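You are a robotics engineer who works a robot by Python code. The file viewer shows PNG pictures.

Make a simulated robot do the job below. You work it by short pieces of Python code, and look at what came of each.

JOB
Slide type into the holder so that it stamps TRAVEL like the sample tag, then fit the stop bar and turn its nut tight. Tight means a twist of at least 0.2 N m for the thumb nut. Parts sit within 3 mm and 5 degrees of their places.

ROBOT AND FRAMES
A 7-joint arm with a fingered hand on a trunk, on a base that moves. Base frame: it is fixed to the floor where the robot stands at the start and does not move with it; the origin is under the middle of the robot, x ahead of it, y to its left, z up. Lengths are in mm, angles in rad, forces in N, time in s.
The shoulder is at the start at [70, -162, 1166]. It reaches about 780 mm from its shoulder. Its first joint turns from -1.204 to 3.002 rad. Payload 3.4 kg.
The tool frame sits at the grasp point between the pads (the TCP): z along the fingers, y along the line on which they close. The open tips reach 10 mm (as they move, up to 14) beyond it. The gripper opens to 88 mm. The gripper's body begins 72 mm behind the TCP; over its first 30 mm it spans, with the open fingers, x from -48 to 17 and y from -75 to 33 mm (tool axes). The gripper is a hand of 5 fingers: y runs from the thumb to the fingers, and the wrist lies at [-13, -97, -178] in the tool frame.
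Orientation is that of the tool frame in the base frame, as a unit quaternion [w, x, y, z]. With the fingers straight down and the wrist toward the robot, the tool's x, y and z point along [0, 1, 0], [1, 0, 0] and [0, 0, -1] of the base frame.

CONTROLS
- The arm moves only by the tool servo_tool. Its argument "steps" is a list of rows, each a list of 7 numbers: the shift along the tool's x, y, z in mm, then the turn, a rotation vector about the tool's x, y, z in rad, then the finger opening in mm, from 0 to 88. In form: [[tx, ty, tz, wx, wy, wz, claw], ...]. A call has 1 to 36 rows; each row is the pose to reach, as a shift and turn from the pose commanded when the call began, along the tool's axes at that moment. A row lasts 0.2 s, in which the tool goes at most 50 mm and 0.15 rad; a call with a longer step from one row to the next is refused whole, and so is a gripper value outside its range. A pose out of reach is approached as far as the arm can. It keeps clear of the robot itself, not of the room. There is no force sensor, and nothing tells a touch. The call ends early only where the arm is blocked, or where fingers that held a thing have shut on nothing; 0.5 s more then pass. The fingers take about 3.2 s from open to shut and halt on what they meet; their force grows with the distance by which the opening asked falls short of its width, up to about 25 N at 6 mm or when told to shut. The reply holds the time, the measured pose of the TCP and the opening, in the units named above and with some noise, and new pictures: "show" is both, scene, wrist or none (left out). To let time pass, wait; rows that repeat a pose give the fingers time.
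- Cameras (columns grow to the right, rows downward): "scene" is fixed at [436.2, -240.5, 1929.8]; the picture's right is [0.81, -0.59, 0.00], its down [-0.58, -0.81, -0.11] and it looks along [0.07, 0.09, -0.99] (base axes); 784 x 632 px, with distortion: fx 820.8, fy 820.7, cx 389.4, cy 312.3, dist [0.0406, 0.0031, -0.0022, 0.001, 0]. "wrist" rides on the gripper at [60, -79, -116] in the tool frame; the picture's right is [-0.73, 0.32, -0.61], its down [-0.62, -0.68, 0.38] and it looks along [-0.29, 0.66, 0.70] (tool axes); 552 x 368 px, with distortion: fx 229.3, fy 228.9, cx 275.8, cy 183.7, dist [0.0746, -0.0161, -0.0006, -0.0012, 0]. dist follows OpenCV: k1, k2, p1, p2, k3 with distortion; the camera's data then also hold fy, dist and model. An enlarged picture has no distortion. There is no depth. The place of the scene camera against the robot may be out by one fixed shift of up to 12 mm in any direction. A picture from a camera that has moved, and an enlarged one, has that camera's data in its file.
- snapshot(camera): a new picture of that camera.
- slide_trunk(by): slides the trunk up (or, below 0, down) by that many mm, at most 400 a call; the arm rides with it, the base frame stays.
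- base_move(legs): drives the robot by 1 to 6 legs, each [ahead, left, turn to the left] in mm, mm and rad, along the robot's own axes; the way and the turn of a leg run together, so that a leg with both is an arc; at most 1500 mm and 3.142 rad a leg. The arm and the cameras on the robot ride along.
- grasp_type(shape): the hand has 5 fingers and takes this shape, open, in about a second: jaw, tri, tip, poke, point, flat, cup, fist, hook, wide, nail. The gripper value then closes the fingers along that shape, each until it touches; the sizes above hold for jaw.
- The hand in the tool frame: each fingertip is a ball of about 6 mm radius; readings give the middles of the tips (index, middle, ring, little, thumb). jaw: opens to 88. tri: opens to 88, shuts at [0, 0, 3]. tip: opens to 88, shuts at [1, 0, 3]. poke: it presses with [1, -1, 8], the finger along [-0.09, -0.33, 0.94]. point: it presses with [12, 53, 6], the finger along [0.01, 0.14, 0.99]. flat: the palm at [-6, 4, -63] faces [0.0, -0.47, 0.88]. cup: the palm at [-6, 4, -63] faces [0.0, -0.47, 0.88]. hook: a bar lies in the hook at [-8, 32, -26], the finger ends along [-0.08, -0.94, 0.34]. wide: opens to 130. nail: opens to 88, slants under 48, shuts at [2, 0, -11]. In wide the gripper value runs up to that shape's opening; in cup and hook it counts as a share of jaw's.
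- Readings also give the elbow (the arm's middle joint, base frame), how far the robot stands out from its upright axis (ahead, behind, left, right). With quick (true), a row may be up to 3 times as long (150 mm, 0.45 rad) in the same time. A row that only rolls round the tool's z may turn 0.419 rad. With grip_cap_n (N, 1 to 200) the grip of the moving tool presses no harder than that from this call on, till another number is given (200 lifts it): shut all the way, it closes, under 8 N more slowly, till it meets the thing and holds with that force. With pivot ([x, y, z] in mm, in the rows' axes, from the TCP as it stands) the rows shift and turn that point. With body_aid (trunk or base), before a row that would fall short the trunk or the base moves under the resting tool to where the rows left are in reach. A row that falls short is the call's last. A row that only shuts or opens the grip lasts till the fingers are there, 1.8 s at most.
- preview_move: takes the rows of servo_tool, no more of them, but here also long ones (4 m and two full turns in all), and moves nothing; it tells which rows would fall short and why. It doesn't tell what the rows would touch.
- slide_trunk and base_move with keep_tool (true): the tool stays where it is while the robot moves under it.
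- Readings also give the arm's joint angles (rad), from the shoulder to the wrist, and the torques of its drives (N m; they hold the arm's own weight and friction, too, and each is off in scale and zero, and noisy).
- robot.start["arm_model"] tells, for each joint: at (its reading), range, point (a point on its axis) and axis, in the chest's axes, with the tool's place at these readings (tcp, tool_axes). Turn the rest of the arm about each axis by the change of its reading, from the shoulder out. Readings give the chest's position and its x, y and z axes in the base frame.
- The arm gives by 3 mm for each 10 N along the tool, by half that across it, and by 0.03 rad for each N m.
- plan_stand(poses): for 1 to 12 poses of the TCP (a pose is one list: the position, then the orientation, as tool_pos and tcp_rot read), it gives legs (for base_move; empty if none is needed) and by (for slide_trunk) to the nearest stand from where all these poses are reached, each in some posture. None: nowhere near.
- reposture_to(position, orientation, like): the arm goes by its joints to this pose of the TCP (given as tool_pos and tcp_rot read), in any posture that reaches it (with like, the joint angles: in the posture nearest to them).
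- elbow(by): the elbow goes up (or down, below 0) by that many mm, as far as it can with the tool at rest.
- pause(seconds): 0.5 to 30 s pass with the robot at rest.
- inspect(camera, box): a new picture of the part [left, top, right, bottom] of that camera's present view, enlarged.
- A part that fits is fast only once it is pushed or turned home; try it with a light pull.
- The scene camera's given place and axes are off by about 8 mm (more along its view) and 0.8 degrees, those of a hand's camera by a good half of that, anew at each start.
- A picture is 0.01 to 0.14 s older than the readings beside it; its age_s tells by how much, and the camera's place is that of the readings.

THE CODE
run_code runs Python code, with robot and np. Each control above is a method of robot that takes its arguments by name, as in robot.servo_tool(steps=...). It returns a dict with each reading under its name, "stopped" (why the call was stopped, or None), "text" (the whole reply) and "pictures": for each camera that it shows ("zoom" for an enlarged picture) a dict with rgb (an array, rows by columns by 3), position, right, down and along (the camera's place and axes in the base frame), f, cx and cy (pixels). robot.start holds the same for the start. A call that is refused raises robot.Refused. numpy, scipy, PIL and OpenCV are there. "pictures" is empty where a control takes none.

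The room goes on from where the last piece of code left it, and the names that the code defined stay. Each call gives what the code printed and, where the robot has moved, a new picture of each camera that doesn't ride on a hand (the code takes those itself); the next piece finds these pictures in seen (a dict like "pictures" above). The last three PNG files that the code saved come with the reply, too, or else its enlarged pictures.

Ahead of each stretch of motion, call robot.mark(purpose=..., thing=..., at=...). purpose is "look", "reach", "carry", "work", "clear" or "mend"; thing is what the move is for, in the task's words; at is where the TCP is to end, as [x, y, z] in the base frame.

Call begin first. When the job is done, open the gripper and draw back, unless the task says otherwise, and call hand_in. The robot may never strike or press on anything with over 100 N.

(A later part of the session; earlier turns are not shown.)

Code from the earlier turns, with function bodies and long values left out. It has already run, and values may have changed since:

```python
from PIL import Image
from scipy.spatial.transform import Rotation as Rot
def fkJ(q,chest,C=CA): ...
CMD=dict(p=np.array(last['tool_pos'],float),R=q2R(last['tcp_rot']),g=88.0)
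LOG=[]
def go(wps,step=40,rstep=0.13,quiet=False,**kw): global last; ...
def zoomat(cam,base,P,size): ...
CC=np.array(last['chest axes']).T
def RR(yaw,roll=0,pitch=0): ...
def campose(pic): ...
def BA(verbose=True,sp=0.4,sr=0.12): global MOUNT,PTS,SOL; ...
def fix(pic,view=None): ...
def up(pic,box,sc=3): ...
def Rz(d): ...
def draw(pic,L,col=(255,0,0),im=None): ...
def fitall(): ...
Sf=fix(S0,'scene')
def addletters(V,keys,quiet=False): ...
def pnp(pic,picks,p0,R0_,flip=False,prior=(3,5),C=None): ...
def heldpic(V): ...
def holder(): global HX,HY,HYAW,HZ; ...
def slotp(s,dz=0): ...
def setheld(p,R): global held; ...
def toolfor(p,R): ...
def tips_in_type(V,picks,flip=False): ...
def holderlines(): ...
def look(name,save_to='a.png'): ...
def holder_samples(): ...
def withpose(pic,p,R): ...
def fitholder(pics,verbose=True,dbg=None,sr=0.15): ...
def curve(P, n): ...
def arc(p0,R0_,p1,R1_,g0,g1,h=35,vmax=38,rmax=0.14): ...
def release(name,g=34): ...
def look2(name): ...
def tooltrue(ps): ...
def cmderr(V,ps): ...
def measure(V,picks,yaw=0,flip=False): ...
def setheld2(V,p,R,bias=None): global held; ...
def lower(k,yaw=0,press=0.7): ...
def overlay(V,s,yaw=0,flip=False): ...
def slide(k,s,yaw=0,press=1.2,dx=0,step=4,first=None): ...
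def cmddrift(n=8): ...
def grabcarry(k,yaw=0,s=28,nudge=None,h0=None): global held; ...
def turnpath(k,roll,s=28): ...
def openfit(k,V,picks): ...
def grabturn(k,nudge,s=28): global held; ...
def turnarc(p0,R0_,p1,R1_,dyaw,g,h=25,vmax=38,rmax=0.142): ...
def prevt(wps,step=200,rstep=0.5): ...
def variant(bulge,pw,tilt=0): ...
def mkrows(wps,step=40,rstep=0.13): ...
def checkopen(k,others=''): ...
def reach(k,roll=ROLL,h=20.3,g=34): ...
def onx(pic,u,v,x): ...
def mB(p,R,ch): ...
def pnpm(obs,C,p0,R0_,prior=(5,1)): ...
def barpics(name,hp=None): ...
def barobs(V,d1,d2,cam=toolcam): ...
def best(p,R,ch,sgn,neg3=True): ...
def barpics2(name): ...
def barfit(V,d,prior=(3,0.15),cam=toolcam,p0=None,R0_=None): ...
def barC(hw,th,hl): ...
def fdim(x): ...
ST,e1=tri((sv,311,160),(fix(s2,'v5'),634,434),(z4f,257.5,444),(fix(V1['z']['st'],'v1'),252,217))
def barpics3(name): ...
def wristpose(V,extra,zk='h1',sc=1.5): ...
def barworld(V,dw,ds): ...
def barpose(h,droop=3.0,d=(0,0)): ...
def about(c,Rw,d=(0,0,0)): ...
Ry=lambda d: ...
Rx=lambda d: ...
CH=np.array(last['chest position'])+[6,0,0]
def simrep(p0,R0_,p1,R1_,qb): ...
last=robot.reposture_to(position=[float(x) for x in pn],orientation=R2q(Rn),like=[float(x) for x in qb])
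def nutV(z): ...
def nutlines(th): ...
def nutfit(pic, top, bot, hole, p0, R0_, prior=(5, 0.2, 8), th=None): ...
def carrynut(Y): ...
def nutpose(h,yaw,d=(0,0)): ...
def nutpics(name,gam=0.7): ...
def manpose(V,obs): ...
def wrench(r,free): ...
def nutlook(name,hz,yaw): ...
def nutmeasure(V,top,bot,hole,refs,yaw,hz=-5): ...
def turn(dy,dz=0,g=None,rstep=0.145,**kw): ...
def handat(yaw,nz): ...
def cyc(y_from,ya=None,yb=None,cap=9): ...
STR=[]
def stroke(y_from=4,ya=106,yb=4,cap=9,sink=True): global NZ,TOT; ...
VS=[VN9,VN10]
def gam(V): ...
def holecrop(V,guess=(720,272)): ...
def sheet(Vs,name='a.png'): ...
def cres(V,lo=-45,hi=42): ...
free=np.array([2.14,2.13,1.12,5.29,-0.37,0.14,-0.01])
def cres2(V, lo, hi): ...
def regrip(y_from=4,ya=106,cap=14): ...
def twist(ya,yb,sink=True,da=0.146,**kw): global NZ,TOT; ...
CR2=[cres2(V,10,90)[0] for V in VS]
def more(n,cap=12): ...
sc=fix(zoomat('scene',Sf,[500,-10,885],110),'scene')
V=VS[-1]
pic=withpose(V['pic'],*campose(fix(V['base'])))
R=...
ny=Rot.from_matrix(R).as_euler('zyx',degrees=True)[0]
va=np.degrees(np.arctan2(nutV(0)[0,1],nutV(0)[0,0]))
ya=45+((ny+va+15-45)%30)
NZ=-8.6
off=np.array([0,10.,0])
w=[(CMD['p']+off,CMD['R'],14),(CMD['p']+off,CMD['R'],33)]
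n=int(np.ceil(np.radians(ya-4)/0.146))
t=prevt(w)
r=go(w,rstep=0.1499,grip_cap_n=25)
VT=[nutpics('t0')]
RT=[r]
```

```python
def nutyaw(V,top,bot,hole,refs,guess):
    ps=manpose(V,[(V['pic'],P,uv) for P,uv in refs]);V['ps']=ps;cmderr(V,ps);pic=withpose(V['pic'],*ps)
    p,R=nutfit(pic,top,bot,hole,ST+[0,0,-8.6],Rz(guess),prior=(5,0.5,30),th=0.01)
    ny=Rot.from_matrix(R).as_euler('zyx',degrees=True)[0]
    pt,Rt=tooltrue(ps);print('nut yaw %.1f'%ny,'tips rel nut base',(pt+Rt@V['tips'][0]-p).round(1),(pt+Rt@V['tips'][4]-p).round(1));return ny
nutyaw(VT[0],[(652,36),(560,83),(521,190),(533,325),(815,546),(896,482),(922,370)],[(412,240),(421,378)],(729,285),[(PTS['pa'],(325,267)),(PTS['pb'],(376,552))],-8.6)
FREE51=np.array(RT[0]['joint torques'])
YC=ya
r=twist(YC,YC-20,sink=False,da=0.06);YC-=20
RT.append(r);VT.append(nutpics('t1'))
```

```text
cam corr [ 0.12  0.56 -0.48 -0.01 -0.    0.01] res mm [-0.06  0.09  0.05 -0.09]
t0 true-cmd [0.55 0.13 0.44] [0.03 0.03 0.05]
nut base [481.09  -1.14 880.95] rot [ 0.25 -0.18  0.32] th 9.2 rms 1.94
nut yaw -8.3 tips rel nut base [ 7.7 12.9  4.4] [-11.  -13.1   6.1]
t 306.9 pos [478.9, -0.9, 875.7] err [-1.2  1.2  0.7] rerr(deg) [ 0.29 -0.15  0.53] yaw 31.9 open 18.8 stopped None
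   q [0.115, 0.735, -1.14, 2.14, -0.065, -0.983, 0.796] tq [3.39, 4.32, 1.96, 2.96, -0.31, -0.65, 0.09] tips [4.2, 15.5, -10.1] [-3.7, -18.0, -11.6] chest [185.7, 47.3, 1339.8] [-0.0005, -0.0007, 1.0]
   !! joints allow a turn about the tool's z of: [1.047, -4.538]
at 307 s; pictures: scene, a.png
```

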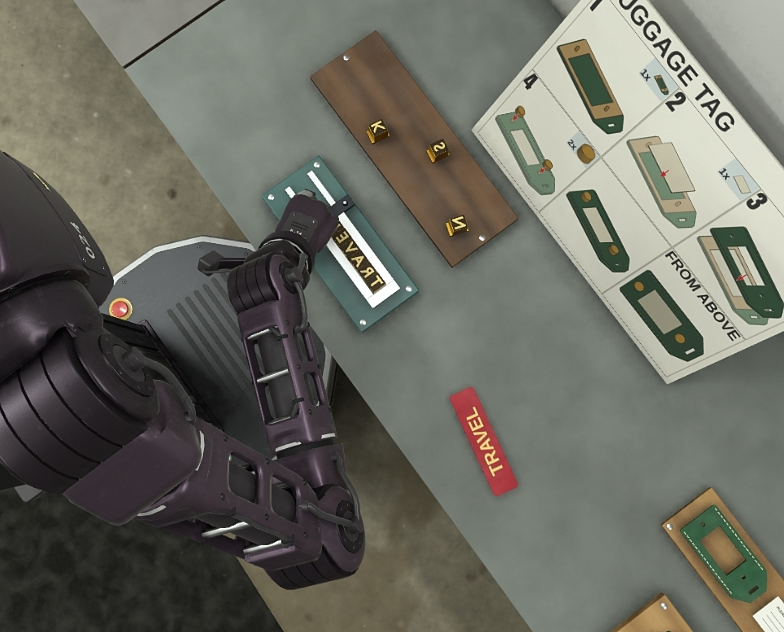

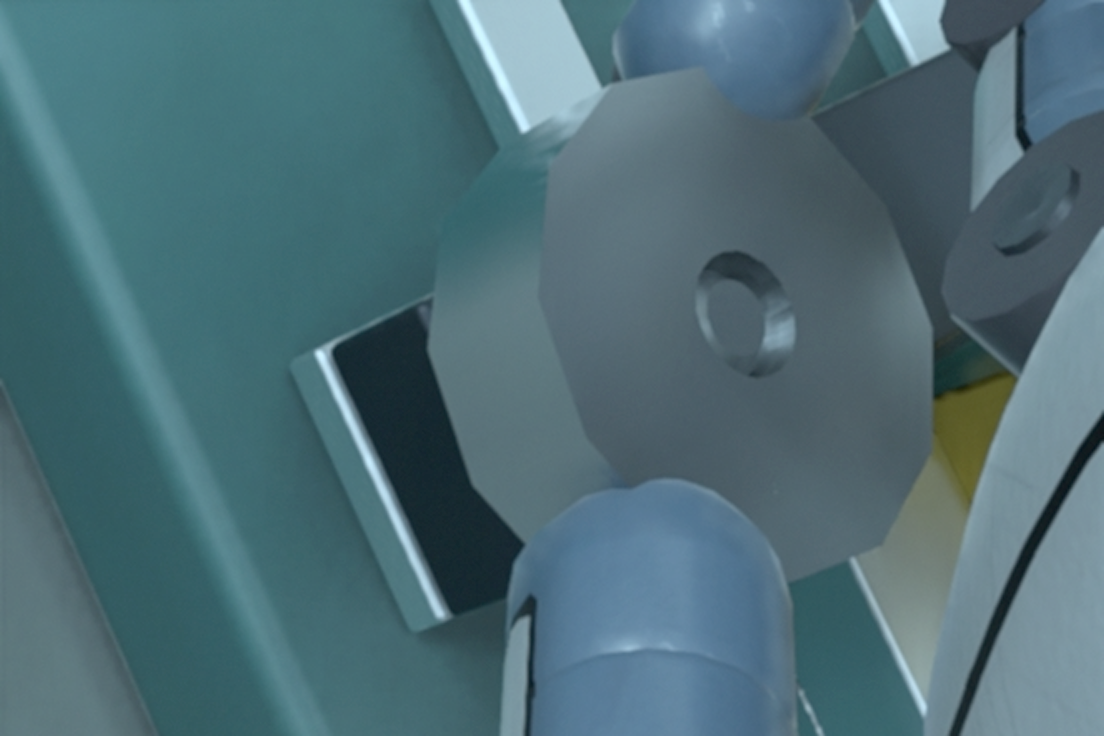

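```python
nutyaw(VT[1],[(703,68),(609,85),(553,166),(540,296),(587,440),(883,546),(932,447),(932,329),(886,210)],[(428,347),(470,484)],(745,314),[(PTS['pa'],(322,353)),(PTS['pb'],(441,616))],-12)
F4=np.mean([s[3] for s in STR[:-1]],0);print('free at 4',F4.round(2),np.std([s[3] for s in STR[:-1]],0).round(2))
a=(YC-4)/(ya-4);fr=F4*(1-a)+FREE51*a
wv=wrench(RT[1],fr);print('moment N m',(wv[3:]/5).round(3))
q=np.array(RT[1]['joint angles']);out=fkJ(q,CH,CC);print(np.round(out[2],2))
tp=np.array([[s[4][0][0],s[4][4][0]] for s in STR[:-1]]);print('free tip x',tp.mean(0),tp.std(0))
s=robot.snapshot(camera='wrist');print([k for k in s.keys()])
```

```text
cam corr [ 0.01  0.06  0.41 -0.05  0.    0.06] res mm [-0.27  0.08  0.27 -0.08]
t1 true-cmd [0.05 1.87 1.02] [ 0.25 -0.05  0.64]
nut base [481.    -1.89 881.05] rot [-0.1   0.26  1.4 ] th 9.2 rms 2.11
nut yaw -10.6 tips rel nut base [ 9.9 13.2  5.5] [-14.3 -11.2   6.1]
free at 4 [ 1.78  1.91  0.74  4.6  -0.27 -0.05 -0.03] [0.54 0.5  0.55 0.63 0.24 0.26 0.05]
wrench on world [ 1.98 -1.56 -1.58 -0.3   0.26 -0.36]
moment N m [-0.06   0.053 -0.071]
[[ 461.76   13.54  393.06  -50.14 -157.81   22.79   -7.36]
 [  -0.69 -486.85 -125.38  262.18   58.18  183.41   30.37]
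 [ 228.09 -112.64  163.63  318.57  -51.44   78.38    7.83]
 [  -0.32 -198.41   18.46  173.13   72.93  168.32  106.77]
 [-200.      0.3  -134.19  -62.21  185.73  -59.46   66.01]
 [   0.04  -25.15 -147.15   78.45  -13.68   90.19 -155.7 ]]
free tip x [2.238 1.231] [0.407 0.893]
['stopped', 'text', 'taken', 'pictures']
at 307 s; pictures: none, as the robot has not moved
```

```python
def twistest(r,fr):
    q=np.array(r['joint angles']);p,R,J,_=fkJ(q,CH,CC);J=np.vstack([J[:3]/1000,J[3:]/200])
    c=R@np.array([0.3,-1.2,-11])/1000
    B=np.zeros((6,4));B[:3,:3]=np.eye(3);B[3:,:3]=np.array([np.cross(c,e) for e in np.eye(3)]).T;B[5,3]=1
    sg=np.array([.5,.5,.3,.35,.06,.08,.03]);A=(J.T@B)/sg[:,None];b=(np.array(r['joint torques'])-fr)/sg
    x=np.linalg.lstsq(A,b,rcond=None)[0];print('F',x[:3].round(1),'Mz %.3f +- %.3f'%(x[3],np.sqrt(np.linalg.inv(A.T@A)[3,3])),'res',(A@x-b).round(1));return x
twistest(RT[1],fr)
for c,r in LOG[-20:-2]:
    if abs(r['joint angles'][6]-1.14)<0.1: twistest(r,F4)
```

```text
F [ 0.8 -3.2 -1.8] Mz -0.302 +- 0.038 res [-0.6  1.  -0.4 -0.1 -0.4  0.5  0.1]
F [0.1 0.4 1.6] Mz 0.009 +- 0.037 res [ 0.1 -1.1 -0.7 -0.3 -0.4 -0.4 -0. ]
F [-0.3 -0.4  0.9] Mz 0.009 +- 0.037 res [-0.   0.3 -0.   0.  -0.   0.1  0. ]
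F [ 1.2  0.4 -0.1] Mz 0.042 +- 0.037 res [ 0.2  0.3  0.7  0.2  0.4  0.  -0. ]
F [0.8 1.5 0.4] Mz 0.026 +- 0.037 res [-0.1 -0.1 -0.1 -0.  -0.1 -0.  -0. ]
F [-0.3 -2.3  3. ] Mz 0.061 +- 0.037 res [0.  1.  0.6 0.3 0.3 0.3 0. ]
F [ 1.1 -3.2  0.4] Mz -0.060 +- 0.037 res [-0.6  0.2 -0.6 -0.2 -0.4  0.2  0.1]
F [-1.7  0.4  1.7] Mz -0.025 +- 0.037 res [ 0.2 -0.2 -0.8 -0.2 -0.3 -0.1  0. ]
F [ 1.3  1.  -3.9] Mz 0.023 +- 0.037 res [ 0.5 -0.3 -0.   0.   0.1 -0.2 -0. ]
F [-0.7 -0.3  3.3] Mz -0.017 +- 0.037 res [ 0.3  0.1 -0.4 -0.  -0.1 -0.   0. ]
F [ 1.6  2.7 -3.2] Mz 0.018 +- 0.037 res [ 0.  -1.5  1.3  0.1  0.5 -0.4 -0.2]
F [-0.7 -3.2  1.2] Mz -0.043 +- 0.037 res [-0.1  0.9  0.8  0.3  0.4  0.3  0. ]
F [-0.4 -0.7 -3.6] Mz 0.027 +- 0.037 res [-1.   0.2  0.5  0.  -0.1  0.3  0. ]
F [-1.6  1.6 -0.6] Mz 0.017 +- 0.037 res [ 0.7 -0.  -0.1  0.1  0.2 -0.1 -0. ]
F [-0.4 -0.6  0.6] Mz 0.025 +- 0.037 res [ 0.2 -0.1 -0.2 -0.1 -0.1 -0.1  0. ]
F [-0.6 -0.3  1.3] Mz -0.145 +- 0.037 res [-0.4  0.3 -0.8 -0.2 -0.5  0.2  0.1]
F [ -0.9 -29.5   1.1] Mz -0.328 +- 0.037 res [-3.1  3.4 -1.5 -0.3 -1.3  1.6  0.5]
at 307 s; pictures: none, as the robot has not moved
```

```python
r=twist(YC,YC-12,sink=False,da=0.06);YC-=12
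RT.append(r);VT.append(nutpics('t2'))
a=(YC-4)/(ya-4);fr=F4*(1-a)+FREE51*a;twistest(r,fr)
```

```text
t 308.0 pos [479.4, -0.6, 876.0] err [-0.6  1.8  1. ] rerr(deg) [ 0.39 -0.13  0.7 ] yaw 20.1 open 18.3 stopped None
   q [0.023, 0.661, -1.068, 2.15, -0.194, -1.114, 0.929] tq [1.73, 4.31, 1.94, 2.87, -0.28, -1.04, 0.17] tips [4.0, 15.8, -10.1] [-3.6, -16.2, -10.6] chest [186.0, 47.8, 1339.7] [-0.0003, -0.0003, 1.0]
   !! joints allow a turn about the tool's z of: [0.873, -4.712]
F [-0.6 -4.4 -1.6] Mz -0.434 +- 0.038 res [ 0.3  0.9 -1.  -0.1 -0.3  0.2  0.2]
at 308 s; pictures: scene, a.png
```

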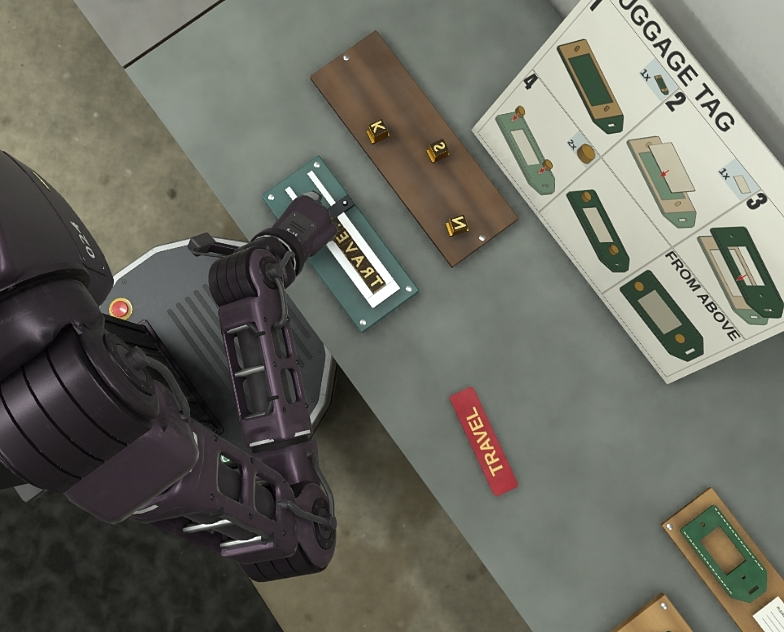

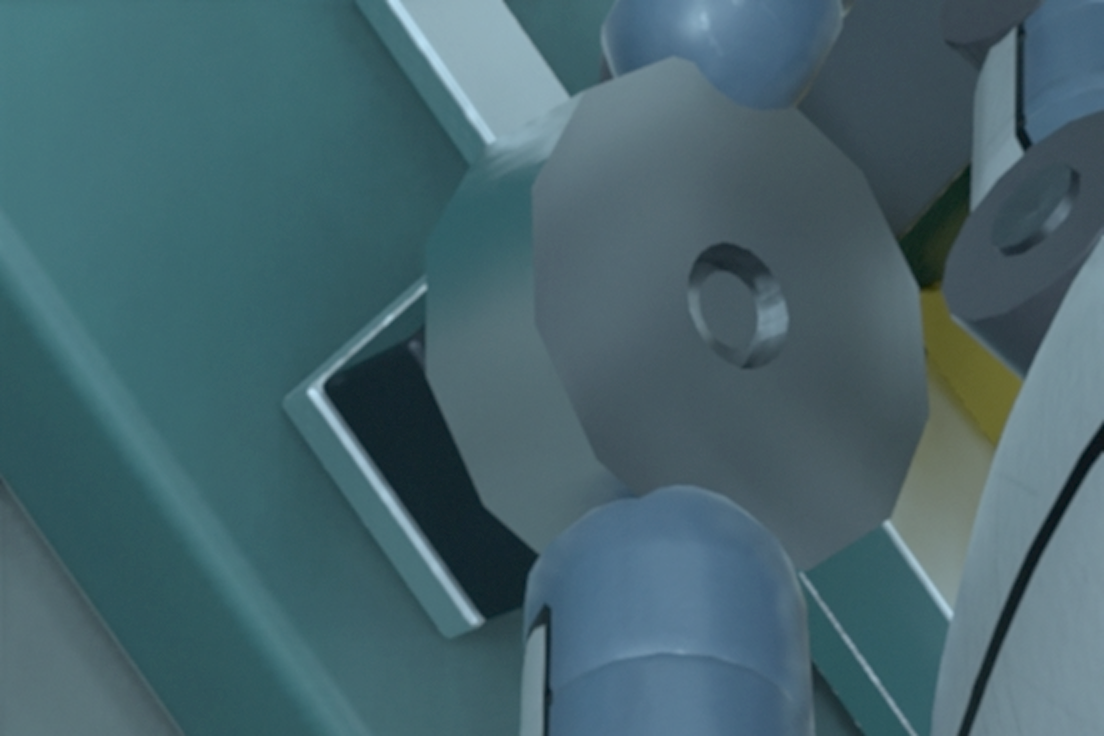

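```python
nutyaw(VT[2],[(675,56),(581,93),(532,190),(536,325),(598,462),(888,518),(929,408),(914,284),(862,170)],[(425,245),(426,378),(483,503)],(738,305),[(PTS['pa'],(314,391)),(PTS['pb'],(476,622))],-14)
print(robot.start['tool_pos'],robot.start['tcp_rot'])
for tgt,yw in (([470,-200,1020],20),([450,-220,1000],20),([470,-230,1000],30)):
    w=[(CMD['p'],CMD['R'],33),(CMD['p']+[0,0,15],CMD['R'],33),(CMD['p']+[0,0,45],CMD['R'],36),(CMD['p']+[-2,-15,80],CMD['R'],42),(np.array(tgt,float),RR(yw),70)]
    print(tgt,prevt(w))
```

```text
cam corr [-0.03 -0.06  0.31 -0.02  0.    0.03] res mm [-0.13  0.05  0.13 -0.05]
t2 true-cmd [0.02 1.82 1.52] [ 0.5  -0.06  0.82]
nut base [480.89  -1.82 881.11] rot [ 0.51 -0.32 -0.44] th 9.2 rms 1.64
nut yaw -14.4 tips rel nut base [12.3 10.3  5.9] [-15.1  -7.9   5.6]
[309.0, 129.3, 1273.0] [0.0, 0.707, 0.707, 0.0]
[470, -200, 1020] (5, 'would fall short: row 5 (row 5: joint 4 at its end (1 is at the shoulder); short by 155.0 mm and 0.017 rad; the last pose is in reach with the trunk m')
[450, -220, 1000] (6, 'would fall short: row 5, 6 (row 5: joint 4 at its end (1 is at the shoulder); short by 57.0 mm and 0.0 rad; another posture of the arm reaches the las')
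[470, -230, 1000] (6, 'every row is in reach')
at 308 s; pictures: scene
```

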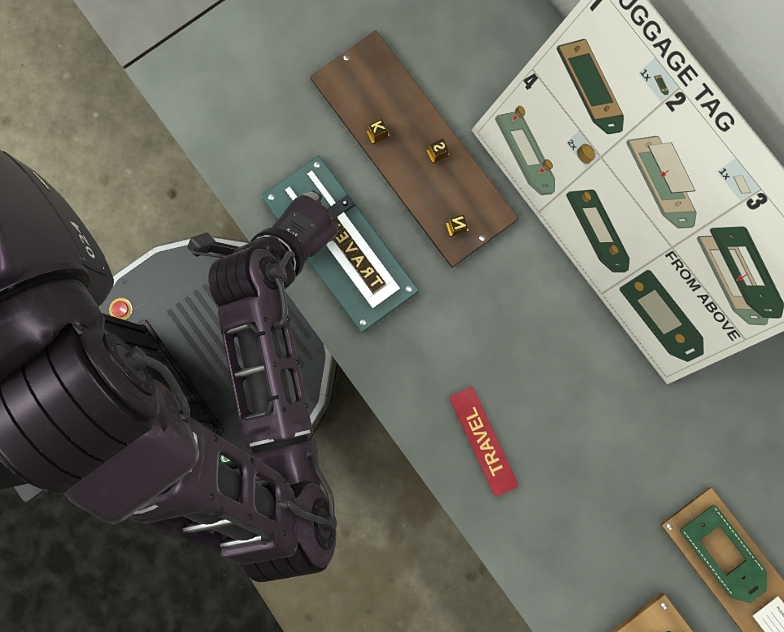

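```python
def way(tgt,yw):
    p0=CMD['p'].copy();tgt=np.array(tgt,float);w=[(p0,CMD['R'],33),(p0+[0,0,12],CMD['R'],33),(p0+[0,0,35],CMD['R'],33)]
    A=p0+[0,0,35];B=np.array([p0[0],p0[1],tgt[2]]);n=9
    for i in range(1,n+1):
        s=i/n;w.append(((1-s)**2*A+2*s*(1-s)*B+s*s*tgt,RR(YC+(yw-YC)*s,0,-1.2),33+4*i))
    return w
for tgt,yw in (([470,-230,1000],30),([480,-220,980],35),([490,-220,980],40),([470,-220,980],45),([490,-220,980],20)):
    print(tgt,yw,prevt(way(tgt,yw),49,0.149))
```

```text
[470, -230, 1000] 30 (12, 'would fall short: row 8, 9, 10, 11 (row 8: joint 4 at its end (1 is at the shoulder); short by 27.0 mm and 0.017 rad; another posture of the arm reach')
[480, -220, 980] 35 (12, 'every row is in reach')
[490, -220, 980] 40 (12, 'every row is in reach')
[470, -220, 980] 45 (12, 'every row is in reach')
[490, -220, 980] 20 (12, 'every row is in reach')
at 308 s; pictures: scene
```

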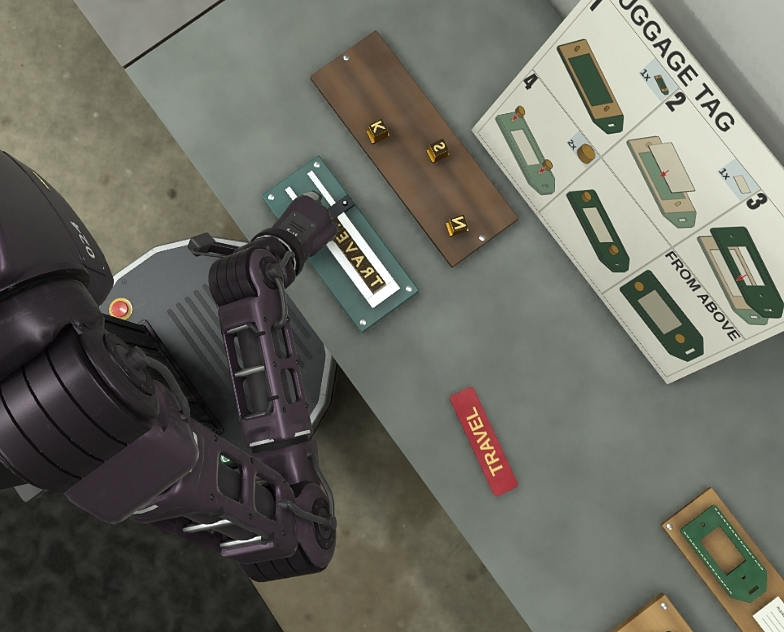

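```python
robot.mark(purpose='clear',thing='thumb nut',at=[float(x) for x in CMD['p']])
r=go([(CMD['p'],CMD['R'],33)])
VT.append(nutpics('t3'));twistest(RT[2],np.array(r['joint torques']))
```

```text
t 309.3 pos [478.2, -2.9, 874.0] err [-1.8 -0.5 -1. ] rerr(deg) [ 0.37  0.03 -0.03] yaw 19.4 open 33.4 stopped None
   q [0.017, 0.656, -1.065, 2.143, -0.202, -1.117, 0.939] tq [3.08, 2.0, 1.08, 4.98, -0.3, 0.38, -0.04] tips [0.4, 23.2, -10.9] [0.2, -22.8, -10.9] chest [186.2, 46.8, 1340.0] [-0.0002, -0.0015, 1.0]
   !! joints allow a turn about the tool's z of: [0.873, -4.712]
F [-1.4 -5.5 -2.3] Mz -0.485 +- 0.038 res [ 0.4  0.9 -1.3 -0.1 -0.4  0.2  0.2]
at 309 s; pictures: scene, a.png
```

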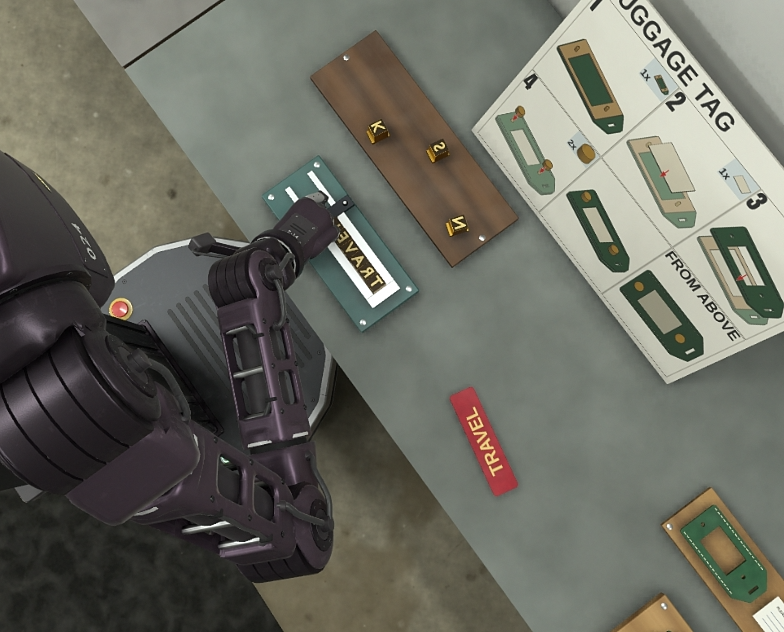

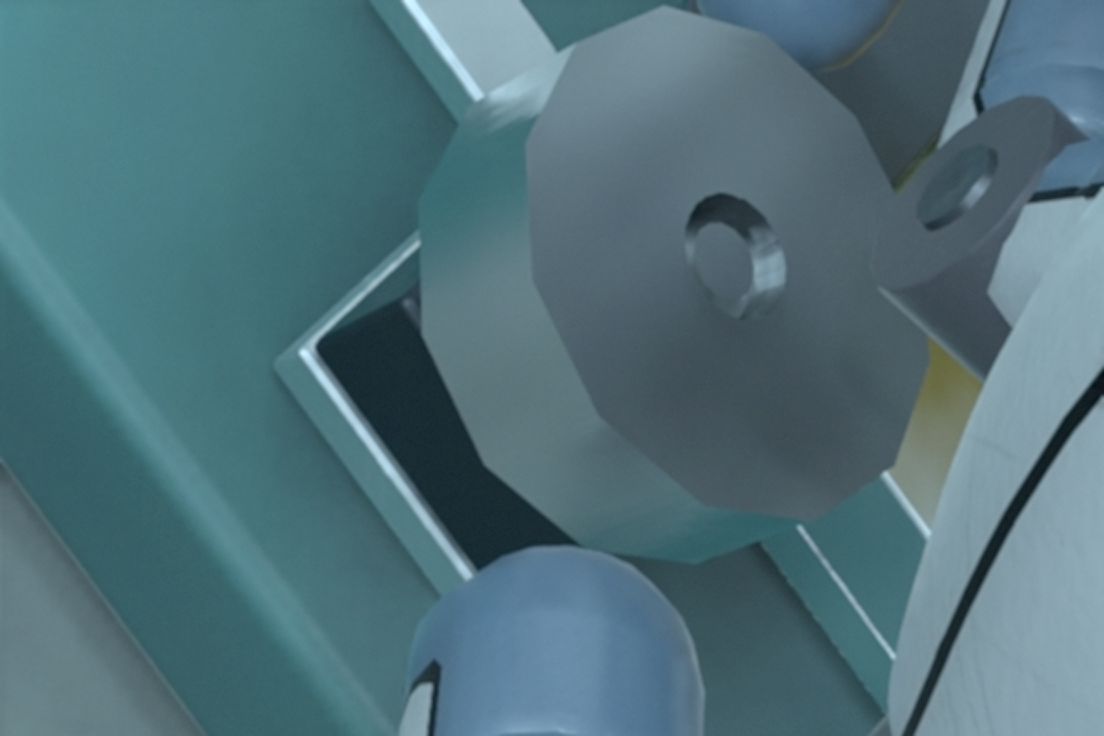

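```python
ny=nutyaw(VT[3],[(668,5),(573,45),(526,145),(533,280),(599,417),(702,504),(811,517),(893,468),(930,357),(854,115),(764,32)],[(418,203),(422,337),(483,464),(697,563)],(735,256),[(PTS['pa'],(305,353))],-14)
if abs(ny+14.4)<2.5:
    w=way([490,-220,980],20)[1:];t=prevt(w,49,0.149);print(t);assert 'every' in t[1]
    robot.mark(purpose='clear',thing='thumb nut',at=[490,-220,980])
    go(w,step=49,rstep=0.149)
    Image.fromarray(zoomat('scene',Sf,[513,-50,885],190)['rgb']).save('a.png')
    Image.fromarray(zoomat('scene',Sf,[508,-3,885],100)['rgb']).save('b.png')
    Image.fromarray(robot.snapshot(camera='wrist')['pictures']['wrist']['rgb']).save('c.png')
```

```text
cam corr [-0.4   0.35 -0.35  0.    0.   -0.  ] res mm [-0.01  0.  ]
t3 true-cmd [ 0.82 -0.61 -1.33] [ 0.44  0.07 -0.14]
nut base [481.48  -1.84 880.51] rot [ 0.07 -0.19  0.21] th 9.2 rms 1.63
nut yaw -13.8 tips rel nut base [20.9  6.7  4.6] [-22.5  -8.7   3.6]
(11, 'every row is in reach')
t 312.8 pos [487.4, -217.6, 980.7] err [-2.6  2.4  0.7] rerr(deg) [ 0.08  0.23 -0.05] yaw 19.9 open 69.1 stopped None
   q [-0.154, 1.588, -0.764, 2.356, 0.028, -0.562, 1.285] tq [2.88, 8.69, 2.3, 2.24, -0.26, 0.29, -0.01] tips [0.0, 40.2, 3.3] [-0.1, -40.6, 1.3] chest [184.9, 45.8, 1340.4] [-0.0002, -0.0022, 1.0]
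   !! joints allow a turn about the tool's z of: [0.698, -0.175]
at 313 s; pictures: scene, a.png, b.png, c.png
```

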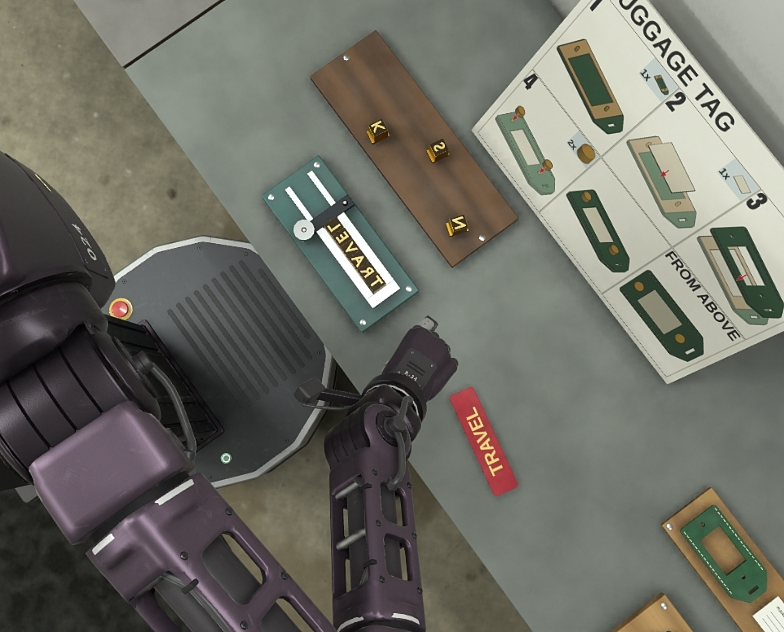

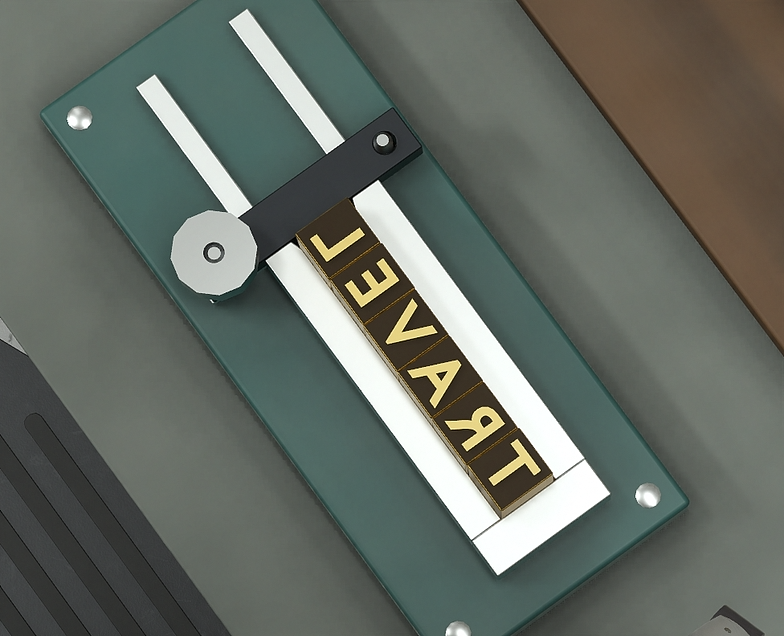

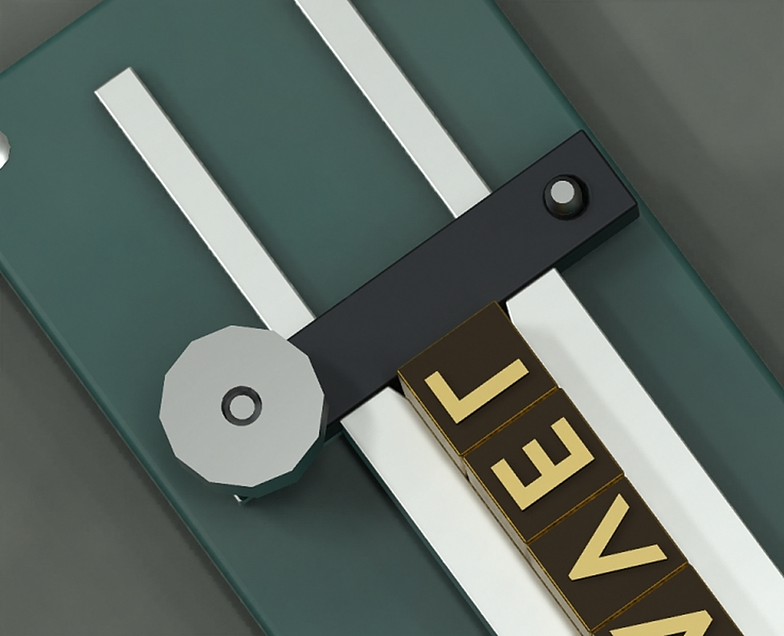

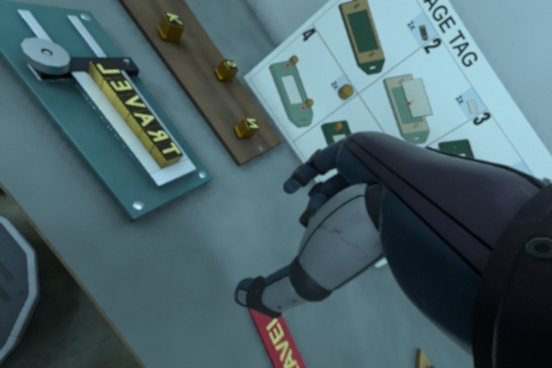

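```python
A=Image.fromarray(zoomat('scene',Sf,[513,-50,885],200)['rgb']).rotate(53,resample=Image.BICUBIC).transpose(Image.FLIP_LEFT_RIGHT)
B=Image.fromarray(robot.inspect(camera='scene',box=[384,360,584,521])['pictures']['zoom']['rgb']).rotate(-115,resample=Image.BICUBIC)
Image.fromarray(np.hstack([np.array(A)[:620],np.array(B)[:620]])).save('a.png')
now=robot.snapshot(camera='scene')['pictures']['scene']['rgb']
Image.fromarray(np.hstack([robot.start['pictures']['scene']['rgb'],now])).save('b.png')
Image.fromarray(robot.inspect(camera='wrist',box=[0,20,240,180])['pictures']['zoom']['rgb']).resize((1104,736),Image.BICUBIC).save('c.png')
```

```text
at 313 s; pictures: a.png, b.png, c.png
```

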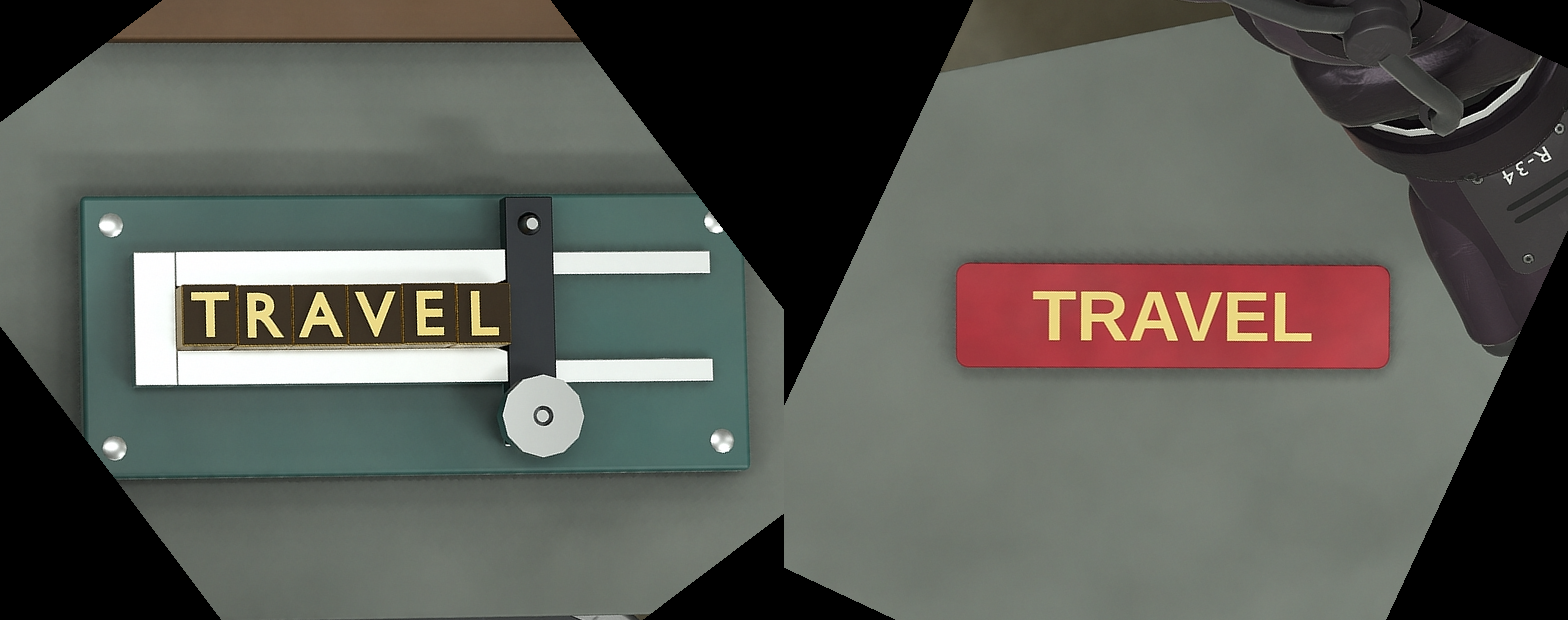

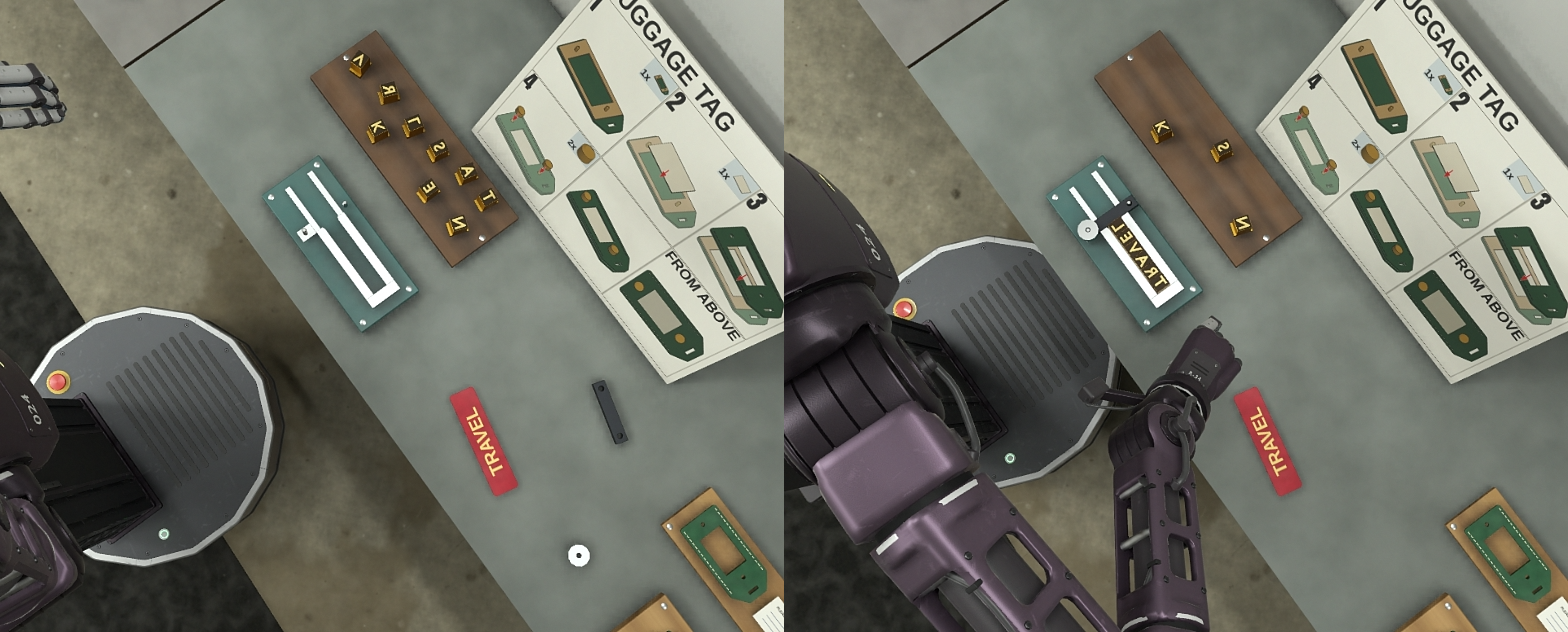

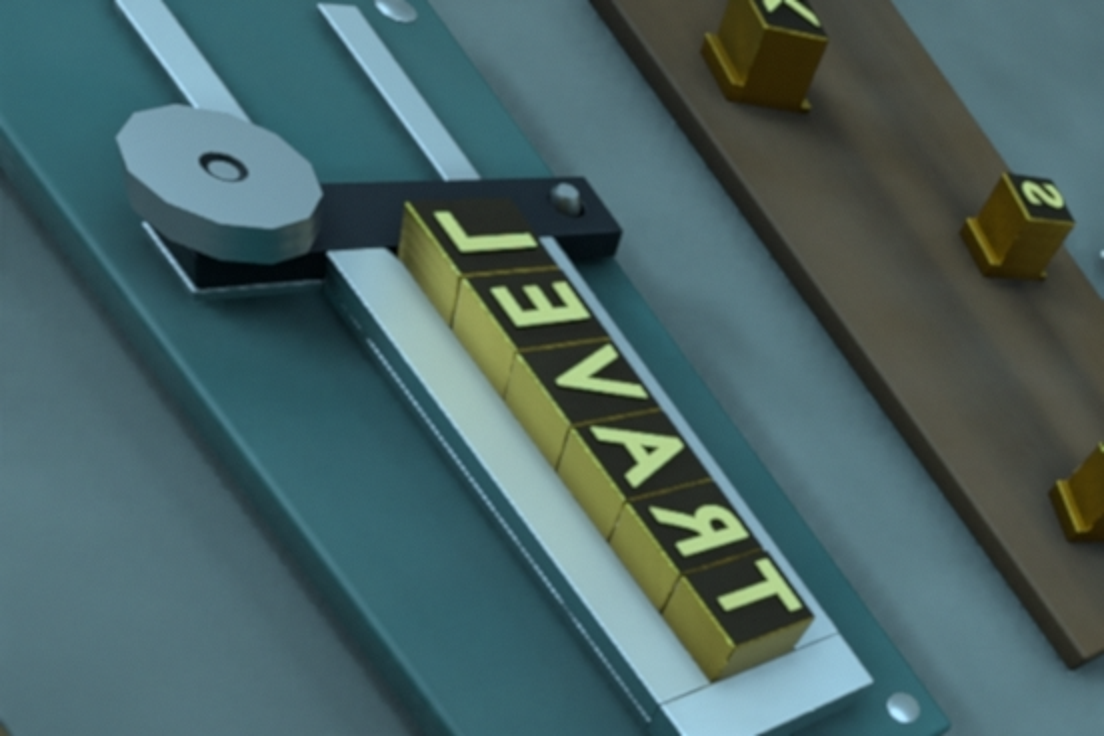

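Request:
hand_in()

```text
Handed in.
```

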